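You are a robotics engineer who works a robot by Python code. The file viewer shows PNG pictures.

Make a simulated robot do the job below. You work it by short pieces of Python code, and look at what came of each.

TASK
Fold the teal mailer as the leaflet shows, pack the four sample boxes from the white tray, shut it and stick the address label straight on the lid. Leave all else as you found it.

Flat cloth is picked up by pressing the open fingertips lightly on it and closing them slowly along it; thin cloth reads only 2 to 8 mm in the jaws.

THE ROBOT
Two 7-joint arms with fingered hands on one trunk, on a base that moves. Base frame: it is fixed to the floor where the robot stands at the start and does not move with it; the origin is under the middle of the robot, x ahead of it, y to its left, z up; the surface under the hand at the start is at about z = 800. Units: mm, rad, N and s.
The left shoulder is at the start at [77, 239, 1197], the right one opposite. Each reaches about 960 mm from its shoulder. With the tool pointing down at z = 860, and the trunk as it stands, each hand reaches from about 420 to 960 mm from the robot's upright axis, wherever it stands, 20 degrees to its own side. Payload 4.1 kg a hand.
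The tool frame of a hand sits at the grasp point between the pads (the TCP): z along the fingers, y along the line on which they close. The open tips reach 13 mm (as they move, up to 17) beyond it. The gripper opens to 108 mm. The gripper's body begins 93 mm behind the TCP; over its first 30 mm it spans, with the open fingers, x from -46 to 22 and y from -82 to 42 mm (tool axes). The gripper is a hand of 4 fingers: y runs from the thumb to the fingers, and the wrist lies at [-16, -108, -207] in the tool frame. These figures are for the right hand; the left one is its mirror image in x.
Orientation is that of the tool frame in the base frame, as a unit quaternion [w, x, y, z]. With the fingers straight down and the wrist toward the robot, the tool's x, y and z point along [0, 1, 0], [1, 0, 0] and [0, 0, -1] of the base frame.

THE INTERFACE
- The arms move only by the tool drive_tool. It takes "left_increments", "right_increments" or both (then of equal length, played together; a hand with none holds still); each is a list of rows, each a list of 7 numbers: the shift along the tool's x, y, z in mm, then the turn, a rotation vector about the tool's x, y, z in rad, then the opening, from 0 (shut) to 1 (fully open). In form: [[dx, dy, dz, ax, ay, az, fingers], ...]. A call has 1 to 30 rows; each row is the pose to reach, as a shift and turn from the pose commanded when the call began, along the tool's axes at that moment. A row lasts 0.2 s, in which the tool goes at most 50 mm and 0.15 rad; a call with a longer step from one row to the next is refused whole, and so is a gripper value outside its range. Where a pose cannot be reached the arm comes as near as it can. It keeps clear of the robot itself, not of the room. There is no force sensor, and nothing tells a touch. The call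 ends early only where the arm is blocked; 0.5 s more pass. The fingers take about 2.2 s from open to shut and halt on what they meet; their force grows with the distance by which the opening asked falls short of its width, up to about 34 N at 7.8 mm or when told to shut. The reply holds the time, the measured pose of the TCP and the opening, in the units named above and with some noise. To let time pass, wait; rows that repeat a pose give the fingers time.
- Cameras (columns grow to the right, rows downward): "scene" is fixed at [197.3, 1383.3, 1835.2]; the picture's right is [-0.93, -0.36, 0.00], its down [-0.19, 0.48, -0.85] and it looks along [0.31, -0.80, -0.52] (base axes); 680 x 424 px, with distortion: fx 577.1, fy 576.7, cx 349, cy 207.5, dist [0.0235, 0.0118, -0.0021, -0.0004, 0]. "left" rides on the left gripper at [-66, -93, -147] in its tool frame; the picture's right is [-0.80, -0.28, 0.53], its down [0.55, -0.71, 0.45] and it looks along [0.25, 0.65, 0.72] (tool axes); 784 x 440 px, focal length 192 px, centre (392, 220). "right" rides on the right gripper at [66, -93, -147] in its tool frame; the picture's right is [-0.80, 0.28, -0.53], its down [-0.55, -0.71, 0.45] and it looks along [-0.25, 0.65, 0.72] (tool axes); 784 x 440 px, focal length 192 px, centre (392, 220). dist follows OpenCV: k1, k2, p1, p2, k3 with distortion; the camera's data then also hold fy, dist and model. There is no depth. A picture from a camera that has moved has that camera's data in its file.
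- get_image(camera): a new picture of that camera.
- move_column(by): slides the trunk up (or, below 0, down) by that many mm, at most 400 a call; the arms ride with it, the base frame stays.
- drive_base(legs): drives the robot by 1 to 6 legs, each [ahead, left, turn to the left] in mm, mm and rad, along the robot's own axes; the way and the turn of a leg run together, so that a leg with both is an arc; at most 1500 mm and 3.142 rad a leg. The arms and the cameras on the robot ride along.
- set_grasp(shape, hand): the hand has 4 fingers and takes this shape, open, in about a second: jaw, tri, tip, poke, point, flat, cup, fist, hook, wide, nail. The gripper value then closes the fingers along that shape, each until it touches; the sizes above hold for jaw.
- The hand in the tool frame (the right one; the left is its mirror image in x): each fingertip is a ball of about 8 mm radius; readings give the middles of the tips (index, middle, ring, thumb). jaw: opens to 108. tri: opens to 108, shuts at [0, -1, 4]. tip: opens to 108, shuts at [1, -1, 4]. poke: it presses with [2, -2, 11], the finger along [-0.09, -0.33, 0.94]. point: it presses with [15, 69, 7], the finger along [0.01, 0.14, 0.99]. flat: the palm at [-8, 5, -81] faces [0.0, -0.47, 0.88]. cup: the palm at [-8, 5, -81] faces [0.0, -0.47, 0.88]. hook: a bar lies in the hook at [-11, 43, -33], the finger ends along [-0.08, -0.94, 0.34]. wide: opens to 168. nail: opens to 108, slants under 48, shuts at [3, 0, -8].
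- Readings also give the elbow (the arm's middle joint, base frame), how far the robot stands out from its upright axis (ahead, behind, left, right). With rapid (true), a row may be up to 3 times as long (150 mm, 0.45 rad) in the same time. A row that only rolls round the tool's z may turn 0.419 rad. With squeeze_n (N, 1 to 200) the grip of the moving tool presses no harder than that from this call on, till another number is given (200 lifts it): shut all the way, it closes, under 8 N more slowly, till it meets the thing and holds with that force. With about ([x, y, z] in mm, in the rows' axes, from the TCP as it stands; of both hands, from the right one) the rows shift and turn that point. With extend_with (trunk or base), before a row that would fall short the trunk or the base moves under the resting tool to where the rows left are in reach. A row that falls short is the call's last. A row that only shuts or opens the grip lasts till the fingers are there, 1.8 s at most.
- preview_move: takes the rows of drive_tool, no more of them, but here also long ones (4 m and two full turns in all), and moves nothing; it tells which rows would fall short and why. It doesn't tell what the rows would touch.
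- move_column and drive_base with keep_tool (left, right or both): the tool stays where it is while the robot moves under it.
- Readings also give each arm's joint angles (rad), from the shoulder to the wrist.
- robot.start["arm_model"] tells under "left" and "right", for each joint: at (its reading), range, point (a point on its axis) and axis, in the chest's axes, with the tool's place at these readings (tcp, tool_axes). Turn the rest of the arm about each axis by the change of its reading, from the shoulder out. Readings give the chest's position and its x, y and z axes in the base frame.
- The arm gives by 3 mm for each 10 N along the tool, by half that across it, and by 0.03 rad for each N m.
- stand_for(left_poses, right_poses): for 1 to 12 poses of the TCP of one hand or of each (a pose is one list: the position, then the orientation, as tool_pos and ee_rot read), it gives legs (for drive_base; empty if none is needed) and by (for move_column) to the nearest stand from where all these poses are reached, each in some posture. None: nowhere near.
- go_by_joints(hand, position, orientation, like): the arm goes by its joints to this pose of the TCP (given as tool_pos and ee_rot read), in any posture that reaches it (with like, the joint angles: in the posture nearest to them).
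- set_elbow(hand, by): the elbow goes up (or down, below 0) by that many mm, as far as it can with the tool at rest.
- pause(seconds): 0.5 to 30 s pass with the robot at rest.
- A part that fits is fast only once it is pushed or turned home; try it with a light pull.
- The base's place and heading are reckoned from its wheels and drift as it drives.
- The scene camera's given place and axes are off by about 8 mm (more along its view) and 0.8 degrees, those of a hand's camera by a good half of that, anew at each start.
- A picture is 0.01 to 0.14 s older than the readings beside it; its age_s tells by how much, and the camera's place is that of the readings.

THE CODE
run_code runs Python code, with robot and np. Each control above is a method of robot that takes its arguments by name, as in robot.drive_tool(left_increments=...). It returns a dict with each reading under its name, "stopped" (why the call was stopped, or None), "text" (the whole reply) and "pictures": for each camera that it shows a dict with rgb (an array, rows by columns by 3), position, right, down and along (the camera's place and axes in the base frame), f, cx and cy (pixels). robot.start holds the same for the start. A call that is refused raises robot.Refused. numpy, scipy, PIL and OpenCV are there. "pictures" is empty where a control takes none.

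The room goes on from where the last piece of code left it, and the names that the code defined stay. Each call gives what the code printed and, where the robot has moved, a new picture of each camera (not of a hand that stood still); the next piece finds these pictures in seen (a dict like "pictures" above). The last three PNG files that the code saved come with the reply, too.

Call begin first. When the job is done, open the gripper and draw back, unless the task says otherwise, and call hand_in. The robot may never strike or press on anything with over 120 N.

Request:
begin()

```text
The code runs in /workdir/runs/start0.
clock: 0.0
left_tool_pos: [570.3, 487.7, 1030.7]
left_ee_rot: [-0.001, 0.707, 0.707, 0.0]
left_finger_gap: 107.5
left_shape: jaw
left_fingertips: [[-8.7, 61.2, 4.9], [10.0, 60.6, 3.8], [27.4, 62.0, 0.5], [7.1, -61.3, 2.1]]
left_joint angles: [0.3, 1.101, 0.12, 2.091, 1.018, -1.585, 0.485]
left_elbow: [182.7, 575.6, 1046.7]
right_tool_pos: [517.0, -453.6, 1074.1]
right_ee_rot: [0.0, 0.707, 0.707, -0.001]
right_finger_gap: 107.8
right_shape: jaw
right_fingertips: [[9.0, 60.9, 4.1], [-10.0, 62.2, 4.7], [-28.1, 62.0, 0.7], [-6.9, -60.7, 1.8]]
right_joint angles: [-0.183, 2.536, -0.424, 2.22, 0.672, -0.038, 1.709]
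right_elbow: [135.7, -468.9, 1494.5]
trunk travel left (down, up): [-703.0, 237.0]
robot x, y, heading: [-0.5, -4.3, -0.002]
stands out: [652.0, 289.0, 660.0, 553.0]
chest position: [3.1, -0.4, 1195.0]
chest axes: [[1.0, 0.0, -0.0027], [0.0, 1.0, -0.0003], [0.0027, 0.0003, 1.0]]
at 0 s; pictures: scene, right, left
```

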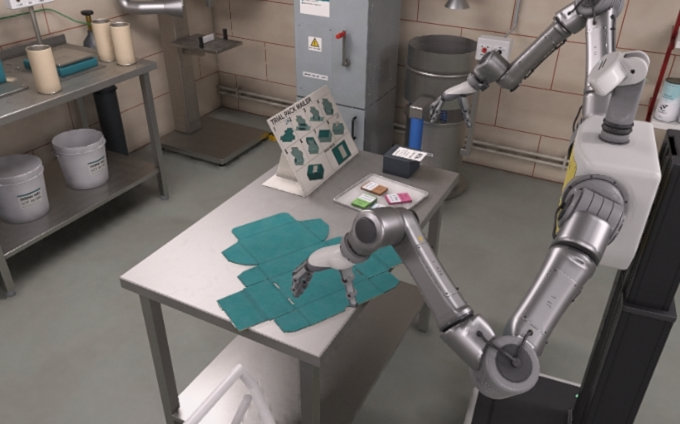

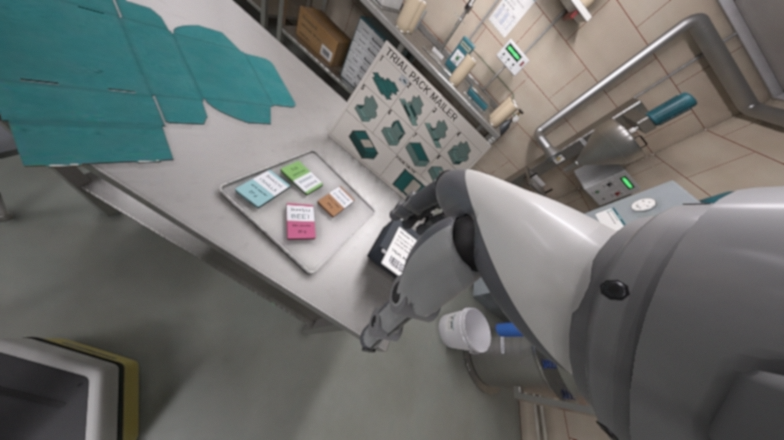

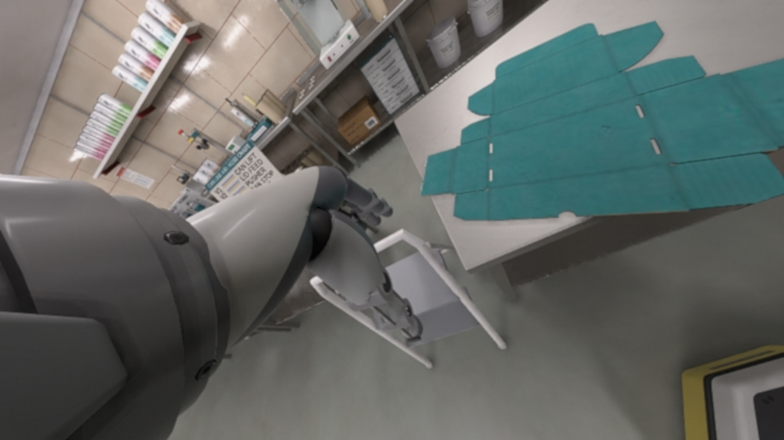

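```python
import numpy as np, cv2
from PIL import Image
s=robot.start
print(s.keys())
for k,v in s.items():
    if k not in('pictures','text'): print(k,v)
for c,p in s['pictures'].items():
    print(c,{k:v for k,v in p.items() if k!='rgb'})
print([m for m in dir(robot) if not m.startswith('_')])
im=s['pictures']['scene']['rgb']
Image.fromarray(im[70:350,180:460]).resize((1120,1120),Image.LANCZOS).save('a.png')
im=s['pictures']['right']['rgb']
Image.fromarray(im[20:290,200:520]).resize((1280,1080),Image.LANCZOS).save('b.png')
```

```text
dict_keys(['stopped', 'text', 'clock', 'left_tool_pos', 'left_ee_rot', 'left_finger_gap', 'left_shape', 'left_fingertips', 'left_joint angles', 'left_elbow', 'right_tool_pos', 'right_ee_rot', 'right_finger_gap', 'right_shape', 'right_fingertips', 'right_joint angles', 'right_elbow', 'trunk travel left (down, up)', 'robot x, y, heading', 'stands out', 'chest position', 'chest axes', 'pictures', 'arm_model'])
stopped None
clock 0.0
left_tool_pos [570.3, 487.7, 1030.7]
left_ee_rot [-0.001, 0.707, 0.707, 0.0]
left_finger_gap 107.5
left_shape jaw
left_fingertips [[-8.7, 61.2, 4.9], [10.0, 60.6, 3.8], [27.4, 62.0, 0.5], [7.1, -61.3, 2.1]]
left_joint angles [0.3, 1.101, 0.12, 2.091, 1.018, -1.585, 0.485]
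left_elbow [182.7, 575.6, 1046.7]
right_tool_pos [517.0, -453.6, 1074.1]
right_ee_rot [0.0, 0.707, 0.707, -0.001]
right_finger_gap 107.8
right_shape jaw
right_fingertips [[9.0, 60.9, 4.1], [-10.0, 62.2, 4.7], [-28.1, 62.0, 0.7], [-6.9, -60.7, 1.8]]
right_joint angles [-0.183, 2.536, -0.424, 2.22, 0.672, -0.038, 1.709]
right_elbow [135.7, -468.9, 1494.5]
trunk travel left (down, up) [-703.0, 237.0]
robot x, y, heading [-0.5, -4.3, -0.002]
stands out [652.0, 289.0, 660.0, 553.0]
chest position [3.1, -0.4, 1195.0]
chest axes [[1.0, 0.0, -0.0027], [0.0, 1.0, -0.0003], [0.0027, 0.0003, 1.0]]
arm_model {'left': {'at': [0.30072, 1.10078, 0.1213, 2.09143, 1.01823, -1.58458, 0.4845], 'range': [[-1.15192, 2.96706], [-0.40143, 2.56563], [-2.56563, 2.56563], [0.03491, 2.51327], [-2.86234, 2.86234], [-2.00713, 2.00713], [-3.00197, 3.00197]], 'point': [[66.7, 165.3, 0.5], [73.2, 238.6, 1.5], [97.0, 340.0, -47.0], [181.6, 575.5, -147.9], [275.3, 549.9, -95.7], [455.7, 503.0, 45.4], [489.0, 503.0, 1.6]], 'axis': [[0.0008, -0.9552, -0.2958], [0.9543, -0.0876, 0.2856], [-0.2074, -0.8825, 0.4222], [0.3289, -0.4693, -0.8195], [-0.696, 0.466, -0.5463], [-0.3706, -0.8848, -0.2825], [-0.6053, -0.0006, 0.796]], 'slides': [False, False, False, False, False, False, False], 'tcp': [564.8, 486.9, -161.1], 'tool_axes': [[-0.0001, 1.0, 0.0007], [1.0, 0.0001, 0.0044], [0.0044, 0.0007, -1.0]]}, 'right': {'at': [-0.18413, 2.53561, -0.42429, 2.21936, 0.67108, -0.03787, 1.70868], 'range': [[-1.15192, 2.96706], [-0.40143, 2.56563], [-2.56563, 2.56563], [0.03491, 2.51327], [-2.86234, 2.86234], [-2.00713, 2.00713], [-3.00197, 3.00197]], 'point': [[66.7, -166.0, 0.4], [62.8, -239.5, 0.7], [75.5, -305.3, 94.0], [131.6, -471.0, 299.5], [213.8, -488.7, 228.2], [400.0, -471.2, 88.0], [433.3, -471.1, 44.2]], 'axis':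 [[-0.0008, -0.9554, 0.2952], [-0.9836, 0.054, 0.1722], [0.1107, -0.5729, 0.8121], [0.5349, 0.723, 0.4372], [0.6007, 0.0384, -0.7985], [0.7884, 0.1373, 0.5997], [0.6053, 0.0009, -0.796]], 'slides': [False, False, False, False, False, False, False], 'tcp': [509.1, -454.8, -118.4], 'tool_axes': [[-0.0003, 1.0, 0.0008], [1.0, 0.0003, 0.0044], [0.0044, 0.0008, -1.0]]}}
scene {'position': array([ 197.3, 1383.3, 1835.2]), 'right': array([-0.9318, -0.3628,  0.    ]), 'down': array([-0.1887,  0.4846, -0.8541]), 'along': array([ 0.3099, -0.7959, -0.5201]), 'f': 577.1, 'cx': 349.0, 'cy': 207.5, 'fy': 576.7, 'dist': array([ 0.0235,  0.0118, -0.0021, -0.0004,  0.    ]), 'model': 'radial', 'age_s': 0.028}
right {'position': array([ 423.1, -388.9, 1221.9]), 'right': array([ 0.2838, -0.7973,  0.5327]), 'down': array([-0.7049, -0.55  , -0.4479]), 'along': array([ 0.65  , -0.2484, -0.7181]), 'f': 191.5, 'cx': 392.0, 'cy': 220.0, 'age_s': 0.031}
left {'position': array([ 477.4,  422.1, 1177.9]), 'right': array([-0.2834, -0.7986, -0.531 ]), 'down': array([-0.7064,  0.5483, -0.4476]), 'along': array([ 0.6486,  0.2482, -0.7195]), 'f': 191.5, 'cx': 392.0, 'cy': 220.0, 'age_s': 0.025}
['Refused', 'start']
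at 0 s; pictures: a.png, b.png
```

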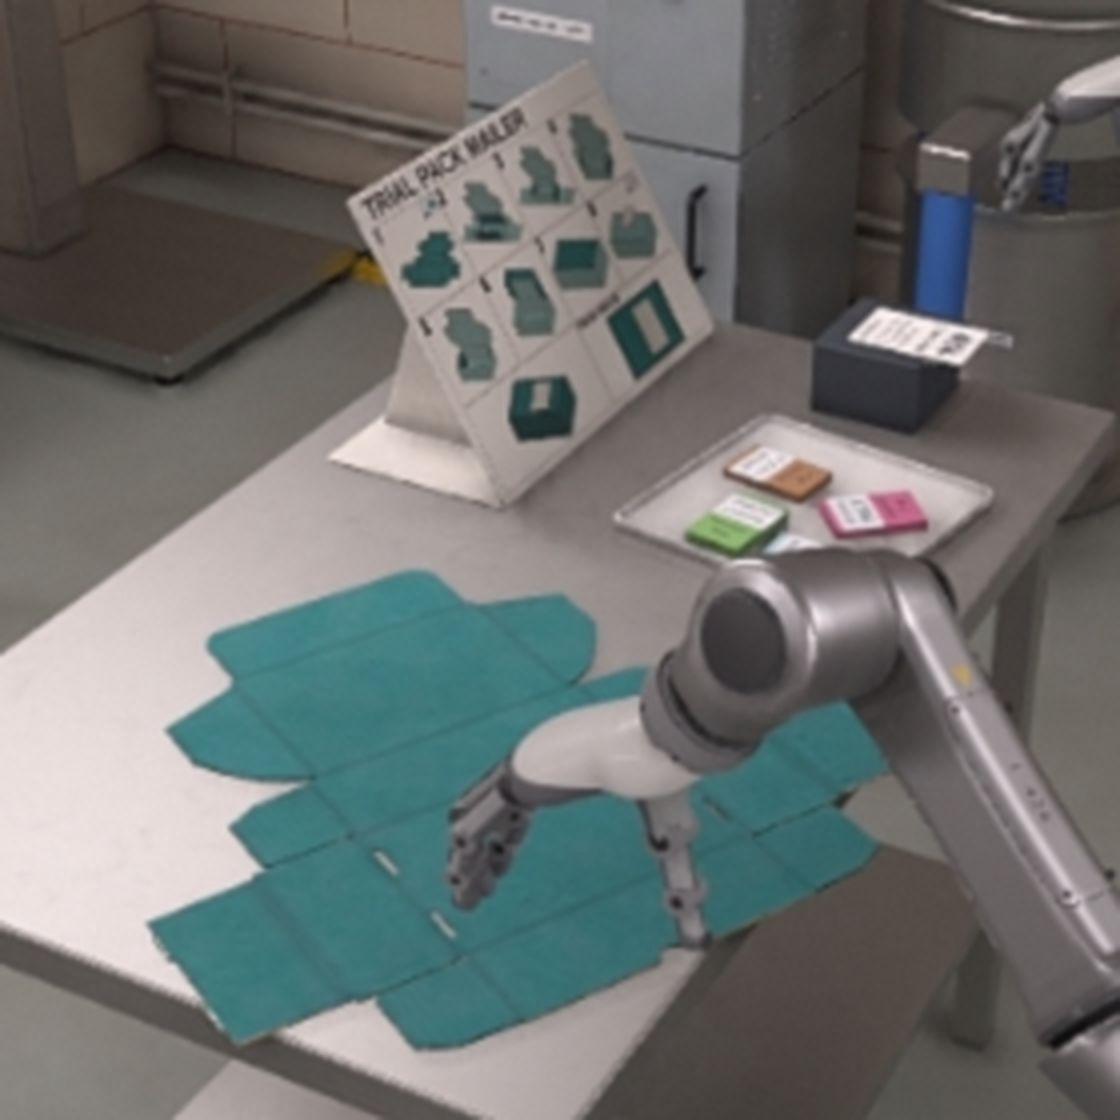

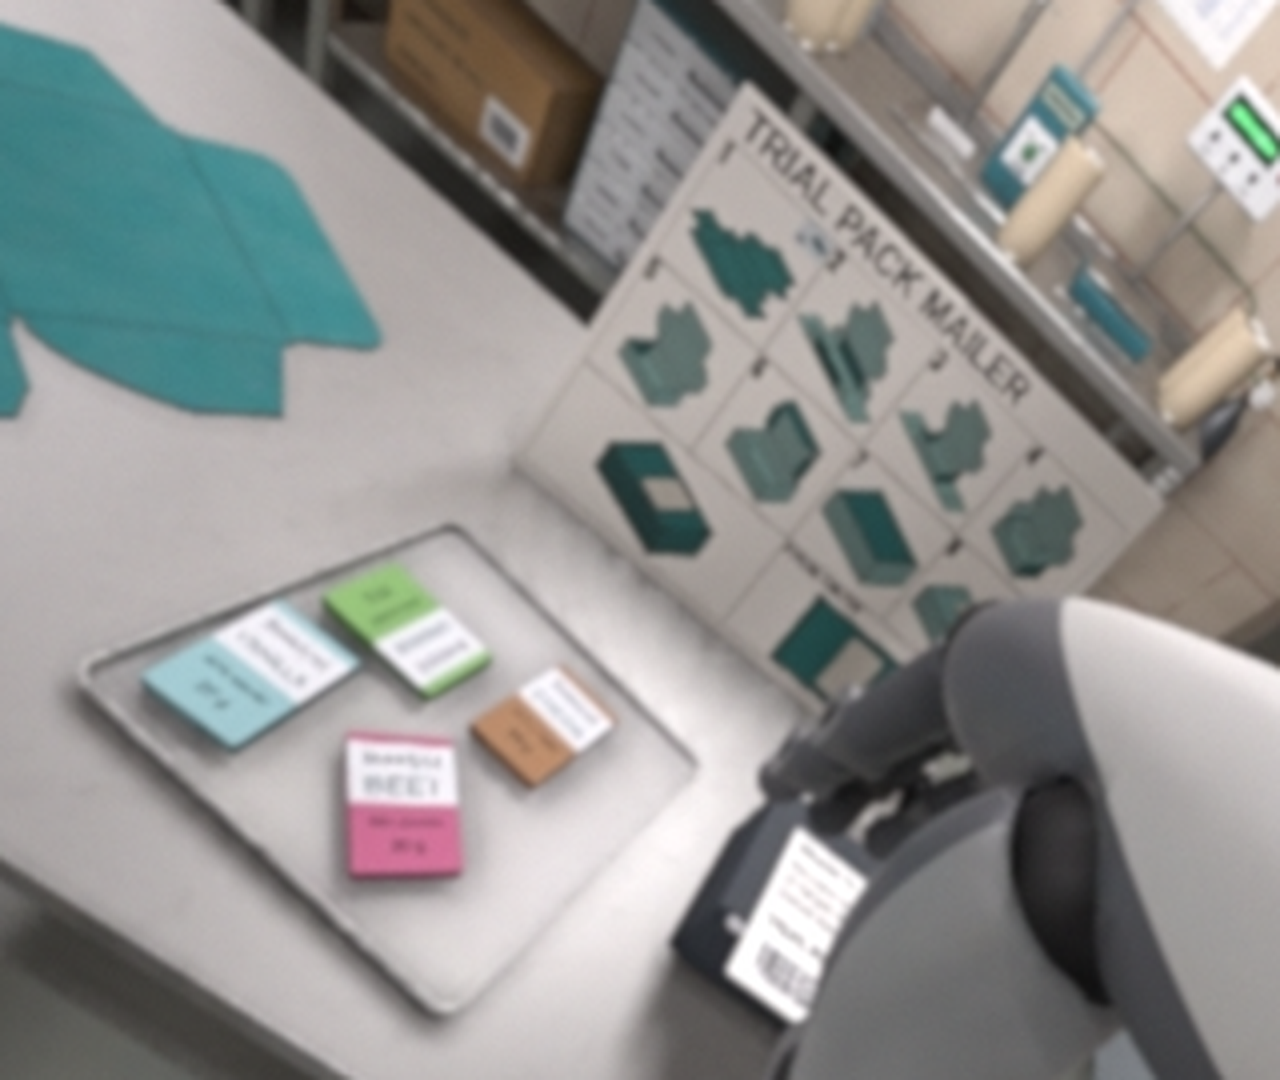

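```python
lib = r'''
import numpy as np, cv2, time
from PIL import Image
from scipy.spatial.transform import Rotation as Rot, Slerp
np.set_printoptions(precision=2,suppress=True,linewidth=160)
A=np.array
def unit(v):
    v=A(v,float); return v/np.linalg.norm(v)
def q2R(q): return Rot.from_quat([q[1],q[2],q[3],q[0]]).as_matrix()
def R2q(R):
    x,y,z,w=Rot.from_matrix(R).as_quat(); return [float(w),float(x),float(y),float(z)]
def rx(d): return Rot.from_euler('x',d,degrees=True).as_matrix()
def ry(d): return Rot.from_euler('y',d,degrees=True).as_matrix()
def rz(d): return Rot.from_euler('z',d,degrees=True).as_matrix()
R0=A([[0,1,0],[1,0,0],[0,0,-1.]])
def Rzy(z,y):
    z=unit(z); y=A(y,float); y=unit(y-z*(y@z)); return np.c_[np.cross(y,z),y,z]
def proj(p,P):
    P=np.atleast_2d(A(P,float))-p['position']
    x=P@p['right']; y=P@p['down']; z=P@p['along']
    z=np.where(z<1e-3,1e-3,z); x=x/z; y=y/z
    if 'dist' in p:
        k1,k2,p1,p2,k3=p['dist']; r2=x*x+y*y; d=1+k1*r2+k2*r2*r2+k3*r2**3
        x,y=x*d+2*p1*x*y+p2*(r2+2*x*x), y*d+p1*(r2+2*y*y)+2*p2*x*y
    return np.c_[p['cx']+p['f']*x,p['cy']+p.get('fy',p['f'])*y]
def ray(p,u,v):
    x=(u-p['cx'])/p['f']; y=(v-p['cy'])/p.get('fy',p['f'])
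    if 'dist' in p:
        K=np.eye(3); x,y=cv2.undistortPoints(A([[[x,y]]],float),K,A(p['dist']))[0,0]
    return unit(p['right']*x+p['down']*y+p['along'])
def onz(p,u,v,z):
    d=ray(p,u,v); return p['position']+d*(z-p['position'][2])/d[2]
def tri(obs):
    M=np.zeros((3,3)); b=np.zeros(3)
    for p,u,v in obs:
        d=ray(p,u,v); Q=np.eye(3)-np.outer(d,d); M+=Q; b+=Q@p['position']
    X=np.linalg.solve(M,b)
    return X,[float(np.linalg.norm(proj(p,X)[0]-[u,v]).round(1)) for p,u,v in obs]
def planeview(p,O,U,V,w,h,s):
    jj,ii=np.meshgrid(np.arange(int(w*s)),np.arange(int(h*s)))
    P=A(O,float)+jj.reshape(-1,1)/s*A(U,float)+ii.reshape(-1,1)/s*A(V,float)
    uv=proj(p,P).astype(np.float32).reshape(ii.shape+(2,))
    uv=np.clip(uv,-1e4,1e4)
    return cv2.remap(p['rgb'],uv[...,0],uv[...,1],cv2.INTER_CUBIC)
def ortho(p,x0,x1,y0,y1,z,s=1.5,grid=50):
    im=planeview(p,[x1,y1,z],[0,-1,0],[-1,0,0],y1-y0,x1-x0,s).copy()
    if grid:
        ov=im.copy()
        for x in range(int(np.ceil(x0/grid)*grid),int(x1)+1,grid):
            r=int(round((x1-x)*s)); cv2.line(ov,(0,r),(im.shape[1],r),(255,255,0),1); 
        for y in range(int(np.ceil(y0/grid)*grid),int(y1)+1,grid):
            c=int(round((y1-y)*s)); cv2.line(ov,(c,0),(c,im.shape[0]),(255,255,0),1)
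        im=cv2.addWeighted(ov,0.25,im,0.75,0)
        for x in range(int(np.ceil(x0/grid)*grid),int(x1)+1,grid):
            cv2.putText(im,str(x),(2,int((x1-x)*s)-2),0,0.4,(255,0,0),1)
        for y in range(int(np.ceil(y0/grid)*grid),int(y1)+1,grid):
            cv2.putText(im,str(y),(int((y1-y)*s)+2,12),0,0.4,(255,0,0),1)
    return im
def save(im,n): Image.fromarray(im).save(n)
def crop(p,u0,v0,u1,v1,s=4,n=None,tick=True):
    im=p['rgb'] if isinstance(p,dict) else p
    o=cv2.resize(im[v0:v1,u0:u1],None,fx=s,fy=s,interpolation=cv2.INTER_CUBIC)
    if tick:
        for u in range((u0//20+1)*20,u1,20):
            c=int((u-u0+.5)*s); cv2.line(o,(c,0),(c,6),(255,0,0),1); cv2.putText(o,str(u),(c-10,18),0,0.38,(255,0,0),1)
        for v in range((v0//20+1)*20,v1,20):
            c=int((v-v0+.5)*s); cv2.line(o,(0,c),(6,c),(255,0,0),1); cv2.putText(o,str(v),(8,c+4),0,0.38,(255,0,0),1)
    if n: save(o,n)
    return o
def virt(p,target,fov=60,W=1000,H=800,up=(0,0,1)):
    a=unit(A(target,float)-p['position']); r=unit(np.cross(a,up)); d=np.cross(a,r)
    f=W/2/np.tan(np.radians(fov/2))
    im=planeview(p,p['position']+a*f-r*W/2-d*H/2,r,d,W,H,1)
    return dict(rgb=im,position=p['position'],right=r,down=d,along=a,f=f,cx=W/2,cy=H/2)
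'''
open('lib.py','w').write(lib); exec(lib)
P0=robot.start['pictures']
save(ortho(P0['scene'],300,1150,-700,600,800,1.0),'a.png')
save(ortho(P0['right'],300,1150,-700,600,800,1.0),'b.png')
save(ortho(P0['left'],300,1150,-700,600,800,1.0),'c.png')
```

```text
at 0 s; pictures: a.png, b.png, c.png
```

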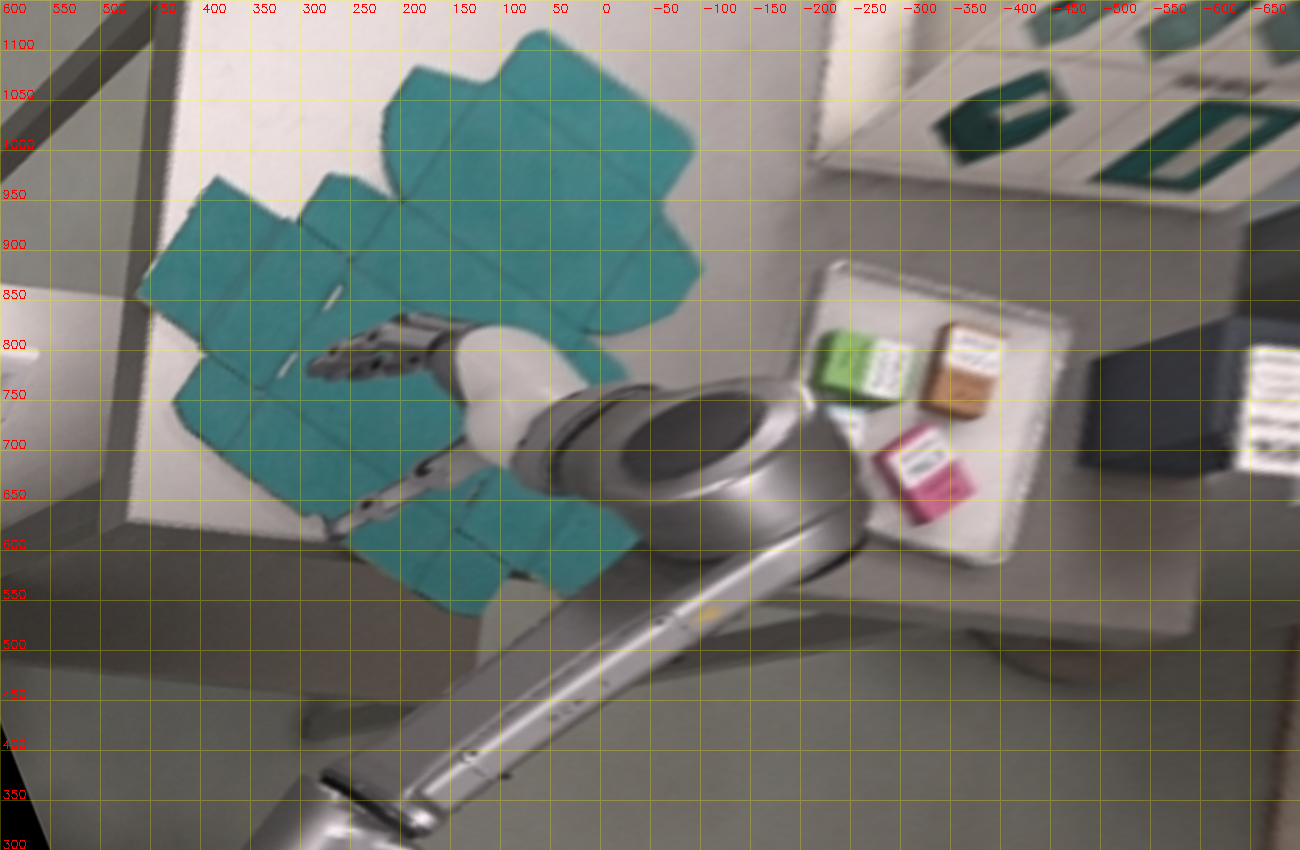

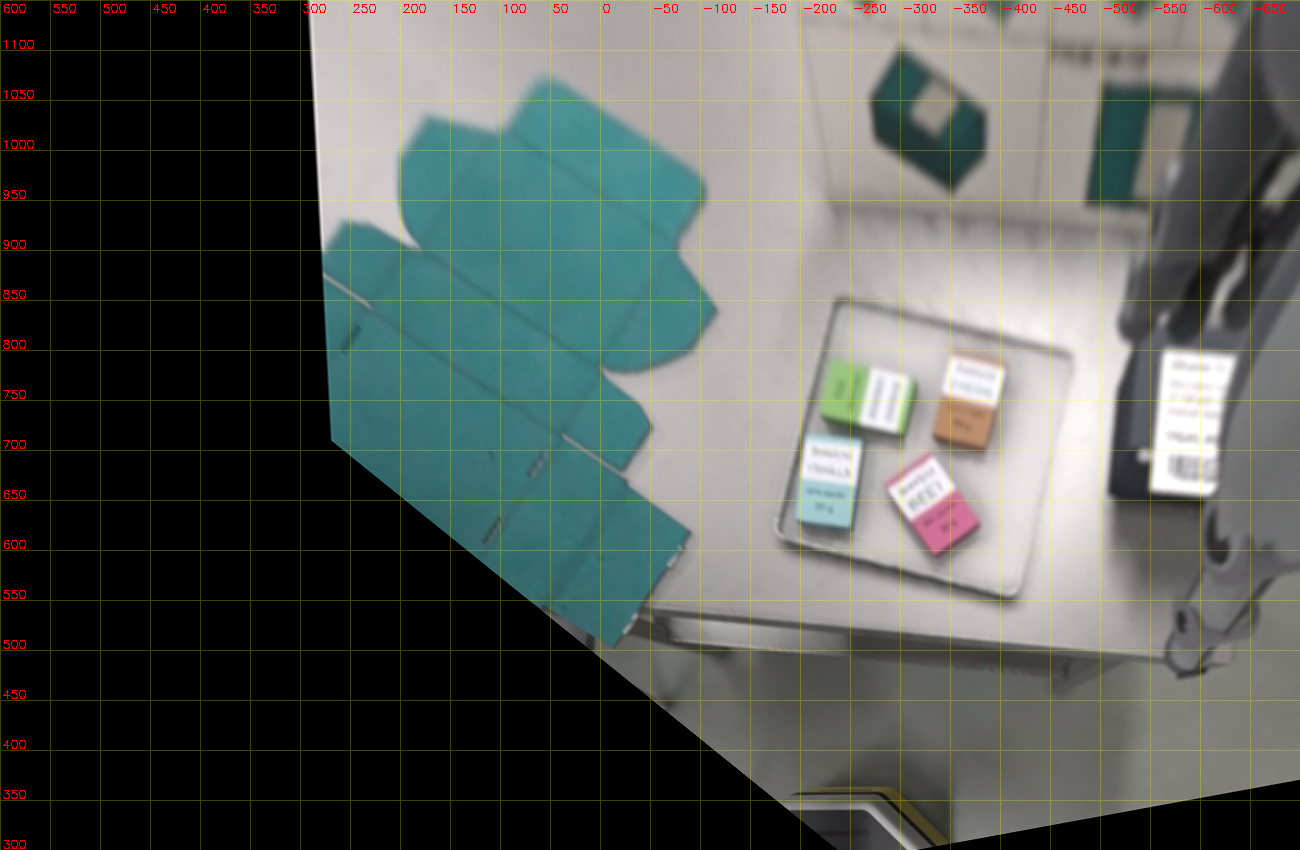

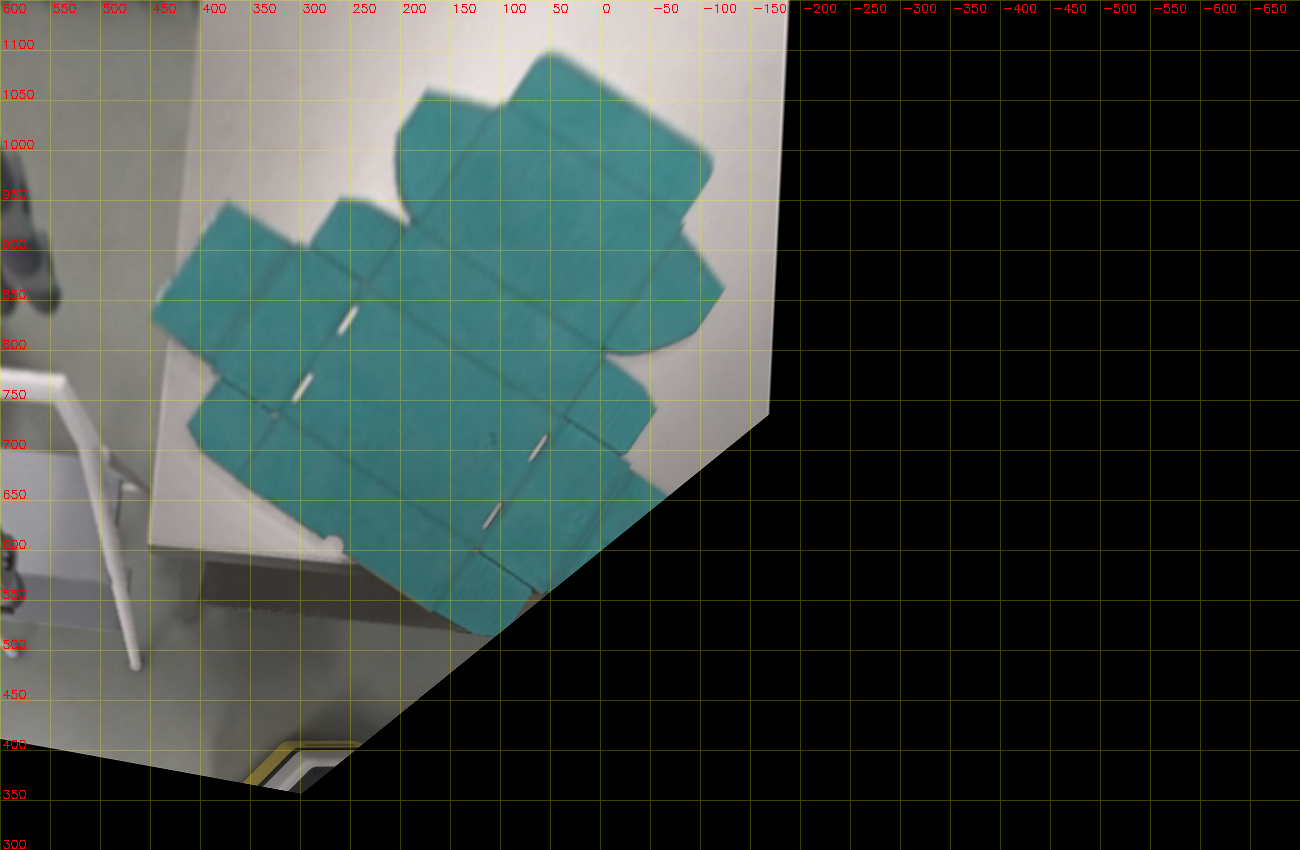

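```python
S,Rr=P0['scene'],P0['right']
def sc(u,v): return (180+u/4-.4,70+v/4-.4)
def rc(u,v): return (200+u/4-.4,20+v/4-.4)
for n,a,b in [('TL',(346,202),(747,82)),('BL',(502,506),(512,462)),('TR',(587,60),(1178,488))]:
    print(n,tri([(S,*sc(*a)),(Rr,*rc(*b))]))
lib2=r'''
ST={'last':None}
CMD={}
def upd(r):
    ST['last']=r; return r
def meas(h,r=None):
    r=r or ST['last']; return A(r[h+'_tool_pos'],float),q2R(r[h+'_ee_rot'])
def sync(h):
    p,R=meas(h); CMD[h]=[p,R,CMD[h][2] if h in CMD else 1.0]
def interp(start,wps,step,astep):
    # wps: list of (p,R,g); returns the count of rows for each leg
    p,R,g=start; ns=[]
    for (p1,R1,g1) in wps:
        a=np.linalg.norm(Rot.from_matrix(R.T@R1).as_rotvec())
        ns.append(max(1,int(np.ceil(max(np.linalg.norm(p1-p)/step,a/astep)-1e-6)))); p,R,g=p1,R1,g1
    return ns
def expand(start,wps,ns):
    p,R,g=start; out=[]
    for (p1,R1,g1),n in zip(wps,ns):
        rv=Rot.from_matrix(R.T@R1).as_rotvec()
        for i in range(1,n+1):
            t=i/n; out.append((p+(p1-p)*t,R@Rot.from_rotvec(rv*t).as_matrix(),g+(g1-g)*t))
        p,R,g=p1,R1,g1
    return out
def rows_of(base,poses):
    p0,Rb=base[0],base[1]
    return [[float(x) for x in list(Rb.T@(p-p0))+list(Rot.from_matrix(Rb.T@R).as_rotvec())+[min(1,max(0,g))]] for p,R,g in poses]
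def fill(h,wps):
    p,R,g=CMD[h]; out=[]
    for w in wps:
        w=list(w)+[None]*(3-len(w))
        p=p if w[0] is None else A(w[0],float); R=R if w[1] is None else w[1]; g=g if w[2] is None else w[2]
        out.append((p,R,g))
    return out
def rep(h):
    p,R=meas(h); c=CMD[h]; r=ST['last']
    print(h,'at',p.round(1),'err',(p-c[0]).round(1),'rot err',np.degrees(Rot.from_matrix(R@c[1].T).as_rotvec()).round(1),'gap',r[h+'_finger_gap'],'elbow',A(r[h+'_elbow']).round(0),'q',A(r[h+'_joint angles']).round(2))
def go(left=None,right=None,step=40,astep=0.13,quiet=False,**kw):
    W={h:fill(h,w) for h,w in (('left',left),('right',right)) if w}
    N={h:interp(CMD[h],W[h],step,astep) for h in W}
    if len(W)==2:
        assert len(W['left'])==len(W['right'])
        n=list(np.maximum(N['left'],N['right'])); N={h:n for h in W}
    E={h:expand(CMD[h],W[h],N[h]) for h in W}
    n=len(next(iter(E.values())))
    for i in range(0,n,30):
        args={h+'_increments':rows_of(CMD[h],E[h][i:i+30]) for h in W}
        r=upd(robot.drive_tool(**args,**kw))
        for h in W: CMD[h]=list(E[h][i:i+30][-1])
        if r['stopped']:
            print('STOPPED:',r['stopped']); print(r['text'][:700])
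            for h in W: rep(h); sync(h)
            return False
    if not quiet:
        for h in W: rep(h)
    return True
def prev(h,wps):
    r=robot.preview_move(**{h+'_increments':rows_of(CMD[h],fill(h,wps))}); return r['text']
def pic(c): return robot.get_image(camera=c)['pictures'][c]
def picavg(c,n=4):
    ps=[pic(c) for i in range(n)]; p=dict(ps[-1]); p['rgb']=np.mean([q['rgb'].astype(float) for q in ps],0).round().astype(np.uint8)
    for k in ('position','right','down','along'): p[k]=np.mean([q[k] for q in ps],0)
    return p
def joints(h,p,R,like=None):
    kw={} if like is None else {'like':[float(x) for x in like]}
    r=upd(robot.go_by_joints(hand=h,position=[float(x) for x in p],orientation=R2q(R),**kw))
    CMD[h][0]=A(p,float); CMD[h][1]=R
    if r['stopped']: print('STOPPED',r['stopped']); rep(h); sync(h)
    else: rep(h)
    return r
def shape(h,s):
    r=upd(robot.set_grasp(shape=s,hand=h)); CMD[h][2]=1.0; print(h,s,r[h+'_fingertips'],r['stopped']); return r
def tips(h,r=None):
    r=r or ST['last']; p,R=meas(h,r); return p+A(r[h+'_fingertips'])@R.T
'''
open('lib2.py','w').write(lib2); exec(lib2)
upd(robot.start); sync('left'); sync('right')
for h in CMD: CMD[h][1]=R0.copy()
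for h in ('left','right'):
    p,R=meas(h); c=P0[h]
    print(h,R.T@(c['position']-p),R.T@c['right'],R.T@c['down'],R.T@c['along'])
print(prev('right',[([800,-450,1000],R0)]))
```

```text
TL (array([1129.98, -232.36, 1057.02]), [1.5, 2.0])
BL (array([ 984.09, -222.83,  785.61]), [3.5, 3.7])
TR (array([1089.9 , -660.96, 1061.13]), [1.9, 2.8])
left [ -65.39  -93.11 -147.16] [-0.8  -0.28  0.53] [ 0.55 -0.71  0.45] [0.25 0.65 0.72]
right [  64.49  -94.11 -147.76] [-0.8   0.28 -0.53] [-0.55 -0.7   0.45] [-0.25  0.65  0.72]
every row is in reach
right fingertips at the last pose, as now bent (base frame): [[858.0, -442.0, 997.0], [859.0, -461.0, 997.0], [859.0, -479.0, 1001.0], [736.0, -458.0, 999.0]]
at 0 s; pictures: scene
```

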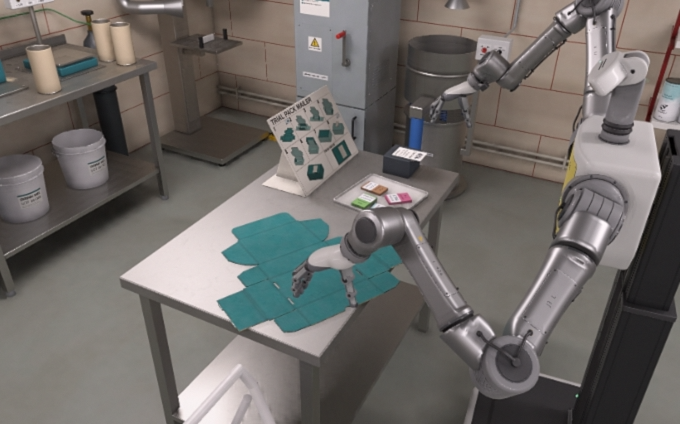

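```python
Rv=rz(-45)@R0
print(prev('right',[([760,-480,1000],Rv),([880,-480,960],Rv)]))
go(right=[([760,-480,1000],Rv),([860,-480,960],Rv)])
print(ST['last']['text'])
pl=picavg('right')
BL=A([984,-223,786.]);TL=A([1130,-232,1057.]);TR=A([1090,-661,1061.])
U=unit(TR-TL);V=unit(BL-TL)
save(planeview(pl,TL-U*30-V*30,U,V,490,370,3),'a.png')
```

```text
every row is in reach
right fingertips at the last pose, as now bent (base frame): [[926.0, -517.0, 957.0], [914.0, -532.0, 957.0], [901.0, -544.0, 961.0], [829.0, -442.0, 959.0]]
right at [ 857.4 -481.6  961.6] err [-2.6 -1.6  1.6] rot err [0.2 0.2 0. ] gap 107.8 elbow [ 426. -407. 1132.] q [ 1.17  0.74 -0.87  0.81  0.68 -1.27  1.09]
clock: 4.9
left_tool_pos: [570.3, 487.8, 1030.8]
left_ee_rot: [-0.001, 0.707, 0.707, 0.0]
left_finger_gap: 107.5
left_shape: jaw
left_fingertips: [[-8.7, 61.2, 4.9], [10.0, 60.6, 3.8], [27.4, 62.0, 0.5], [7.1, -61.3, 2.1]]
left_joint angles: [0.295, 1.101, 0.126, 2.096, 1.019, -1.585, 0.485]
left_elbow: [184.5, 576.1, 1049.4]
right_tool_pos: [857.4, -481.6, 961.6]
right_ee_rot: [-0.002, 0.924, 0.383, -0.001]
right_finger_gap: 107.8
right_shape: jaw
right_fingertips: [[9.0, 60.9, 4.1], [-10.0, 62.2, 4.7], [-28.1, 62.0, 0.7], [-6.9, -60.7, 1.8]]
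right_joint angles: [1.169, 0.745, -0.867, 0.812, 0.684, -1.267, 1.087]
right_elbow: [426.4, -406.8, 1132.3]
right joints allow a turn about the tool's z of: [0.349, -1.047]
trunk travel left (down, up): [-703.0, 237.0]
robot x, y, heading: [-0.5, -4.3, -0.002]
stands out: [920.0, 289.0, 660.0, 561.0]
chest position: [4.8, 0.4, 1195.4]
chest axes: [[1.0, 0.0001, -0.0042], [-0.0001, 1.0, -0.0004], [0.0042, 0.0004, 1.0]]
at 5 s; pictures: scene, right, a.png
```

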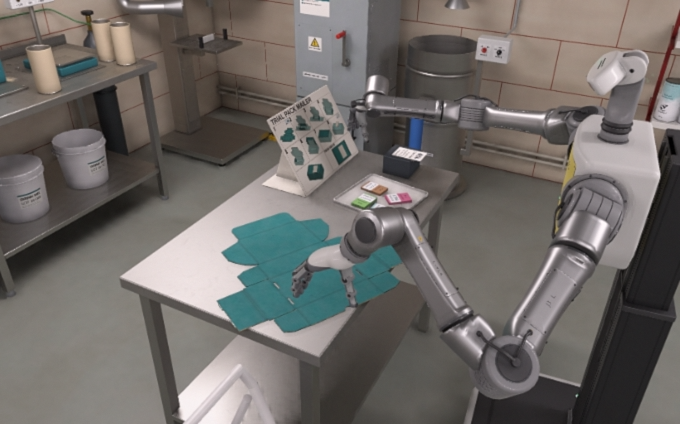

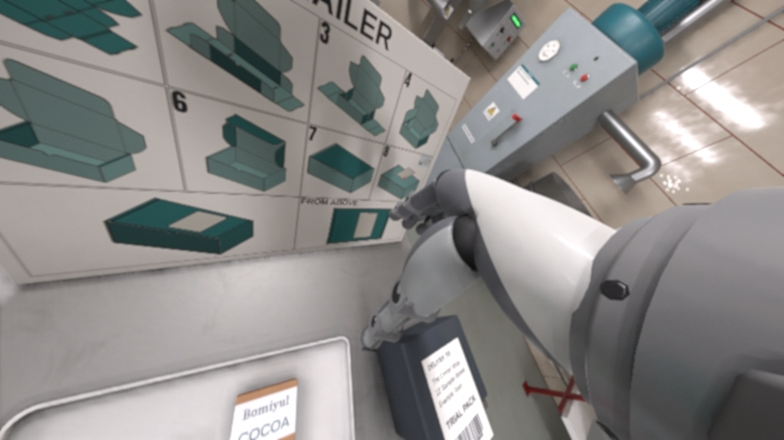

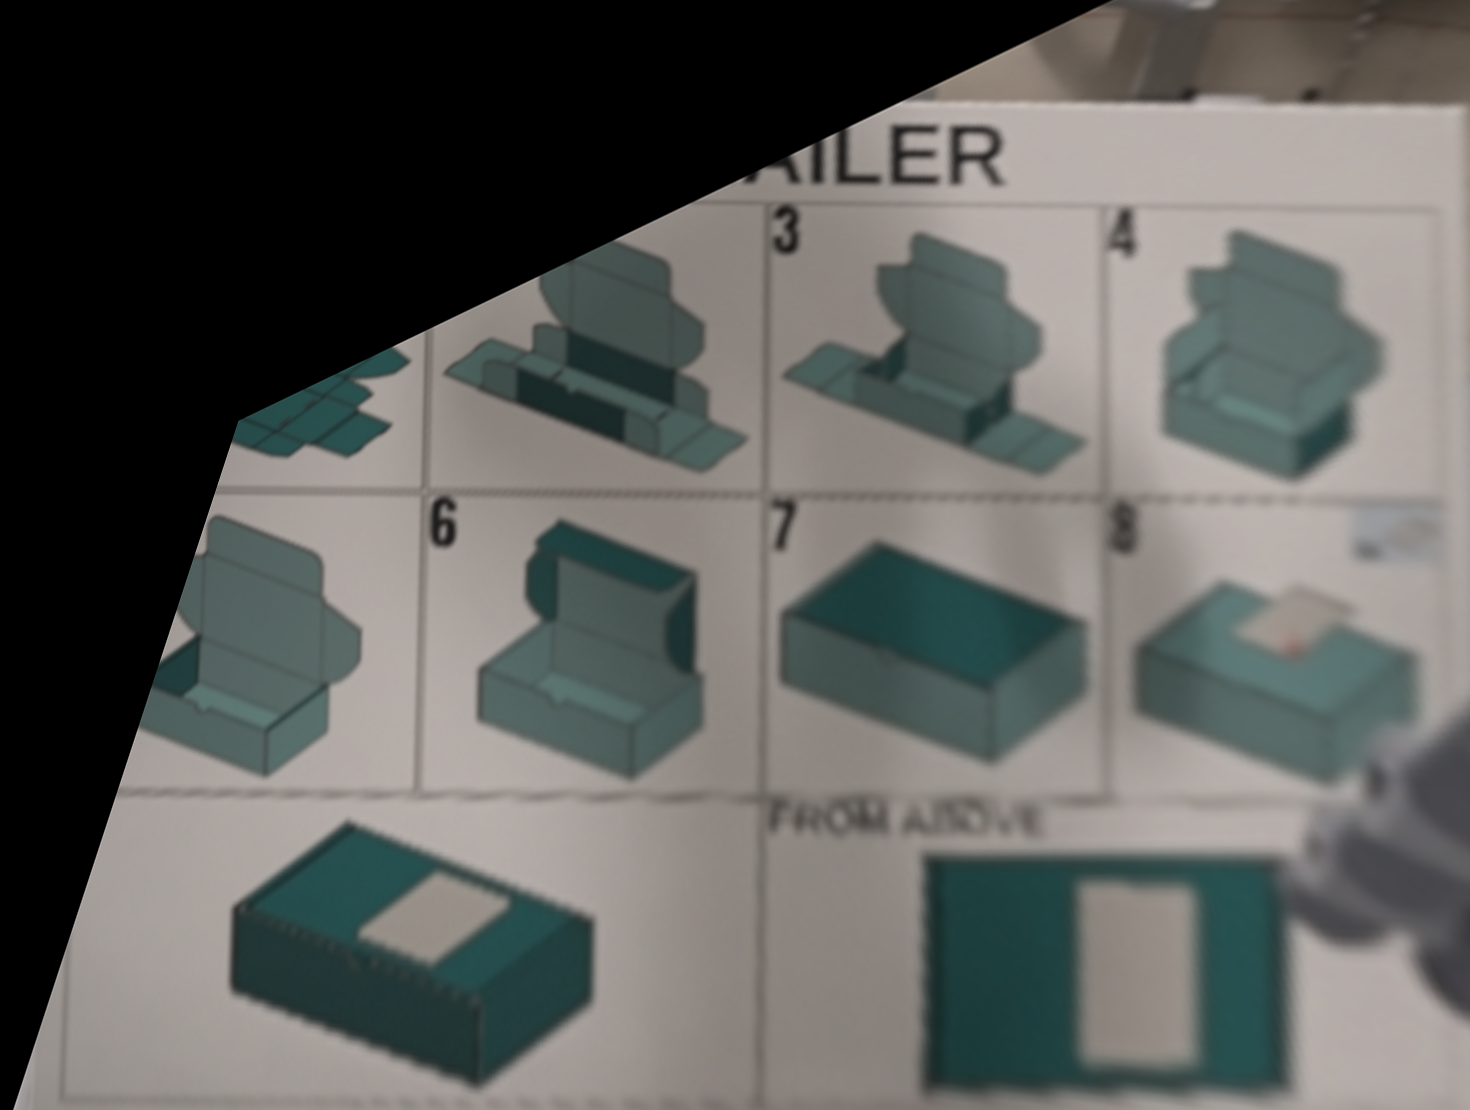

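```python
Rv2=rz(-35)@ry(-15)@R0
print(prev('right',[([920,-360,990],Rv2)]))
go(right=[([920,-360,990],Rv2)])
pl2=picavg('right',6)
save(planeview(pl2,TL-U*10-V*0,U,V,260,230,5),'a.png')
Rv3=rz(-50)@ry(-15)@R0
print(prev('right',[([880,-620,950],Rv3)]))
```

```text
every row is in reach
right fingertips at the last pose, as now bent (base frame): [[971.0, -388.0, 1003.0], [961.0, -404.0, 1003.0], [950.0, -418.0, 1007.0], [865.0, -333.0, 973.0]]
right at [ 916.4 -360.3  990.6] err [-3.6 -0.3  0.6] rot err [ 0.2  0.1 -0.1] gap 107.8 elbow [ 445. -357. 1129.] q [ 1.21  0.62 -0.97  0.9   0.43 -1.17  1.24]
right hand would fall short: row 1 (row 1: the arm is stretched; short by 11.0 mm and 0.017 rad; the last pose is in reach with the trunk moved by -50.0 mm; with extend_with the robot looks for a place from which the rows are in reach)
right fingertips at the last pose, as now bent (base frame): [[922.0, -661.0, 963.0], [908.0, -674.0, 963.0], [894.0, -684.0, 967.0], [834.0, -580.0, 933.0]]
at 6 s; pictures: scene, right, a.png
```

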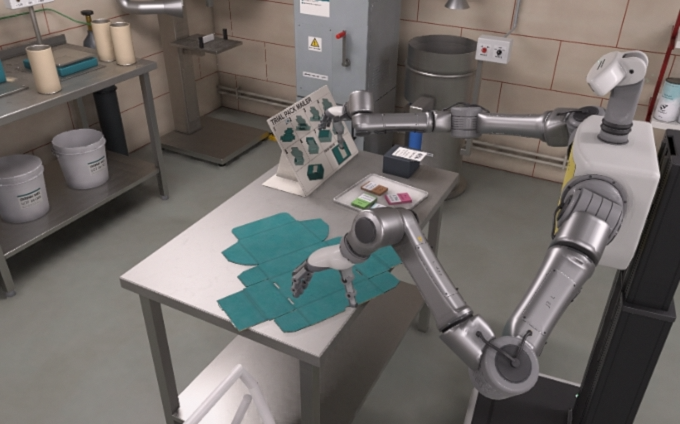

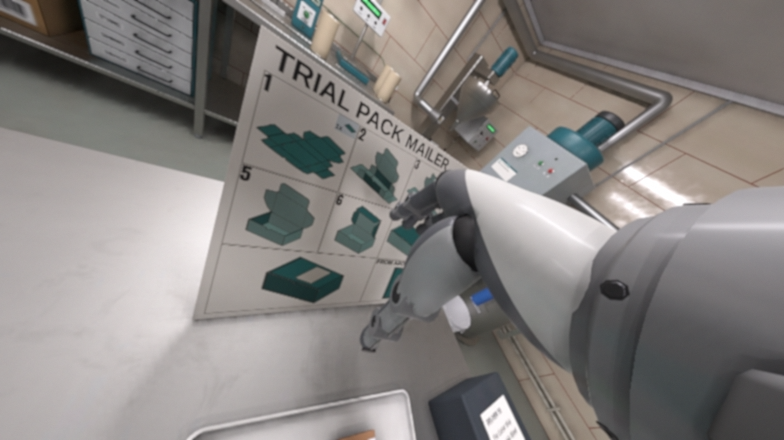

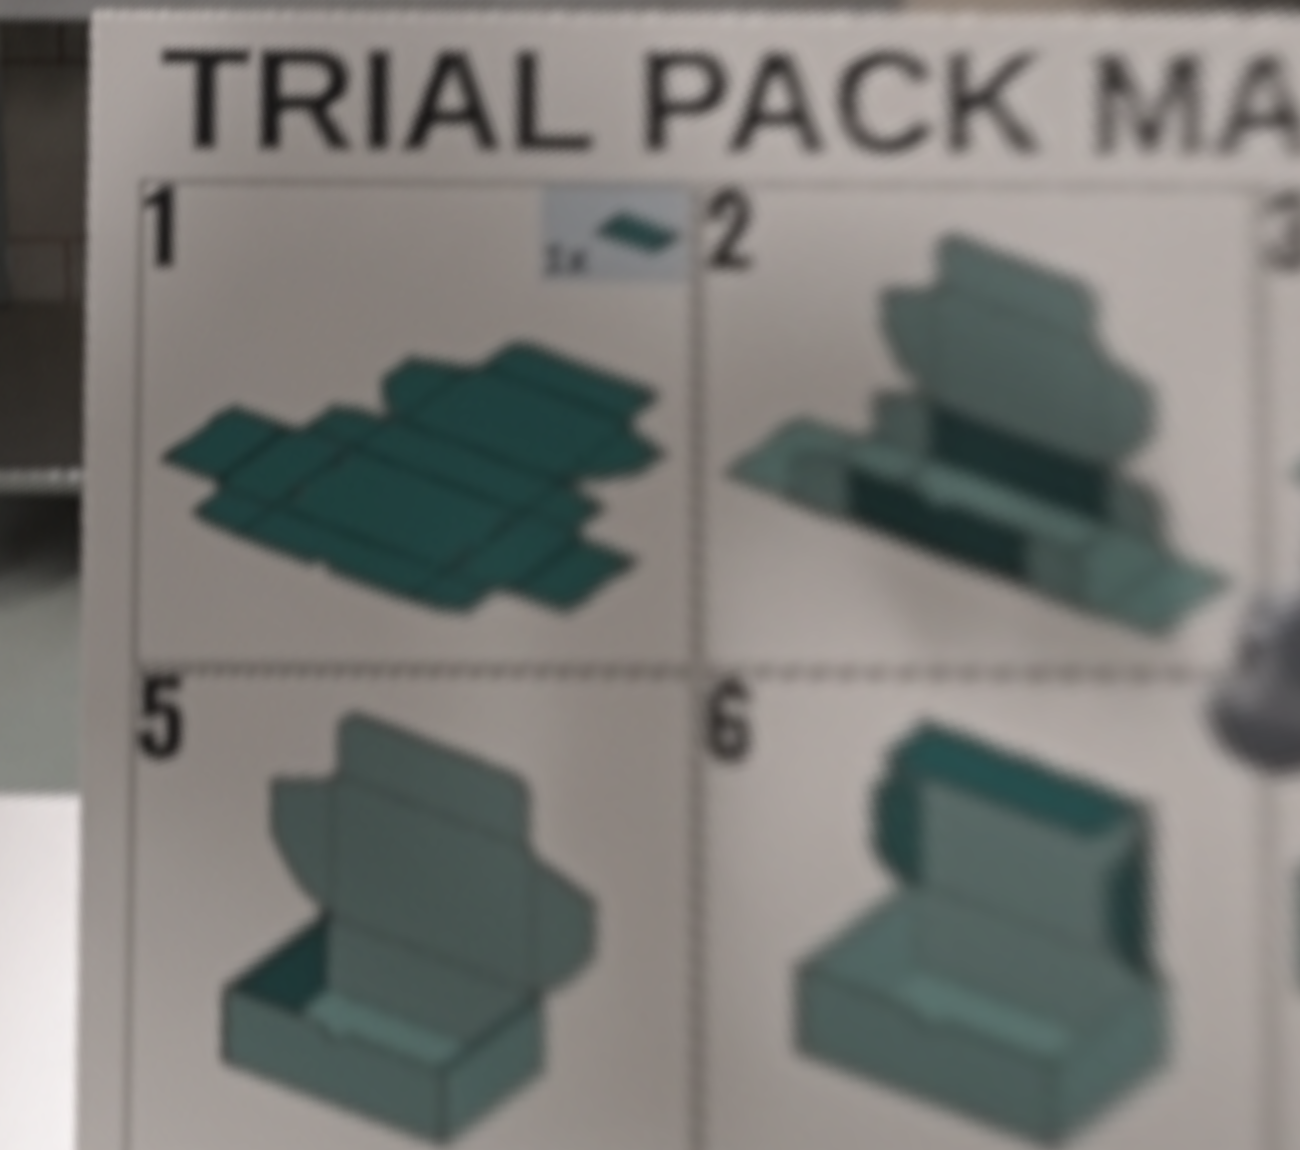

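```python
Rv3=rz(-45)@ry(-10)@R0
go(right=[([860,-450,990],Rv3),([850,-600,960],Rv3)])
pl3=picavg('right',6)
save(planeview(pl3,TL+U*200-V*0,U,V,260,330,4),'a.png')
go(right=[([720,-620,1000],rz(-20)@R0)])
pl4=picavg('right',6)
save(pl4['rgb'],'b.png')
```

```text
right at [ 845.3 -603.6  960.8] err [-4.7 -3.6  0.8] rot err [0.1 0.2 0.2] gap 107.8 elbow [ 395. -455. 1129.] q [ 1.08  0.87 -0.87  0.78  0.6  -1.03  1.05]
right at [ 718.3 -621.1  999.2] err [-1.7 -1.1 -0.8] rot err [-0.1 -0.3 -0. ] gap 107.8 elbow [ 267. -574. 1168.] q [ 0.82  1.3  -0.69  1.37  1.08 -1.08  0.63]
at 10 s; pictures: scene, right, a.png, b.png
```

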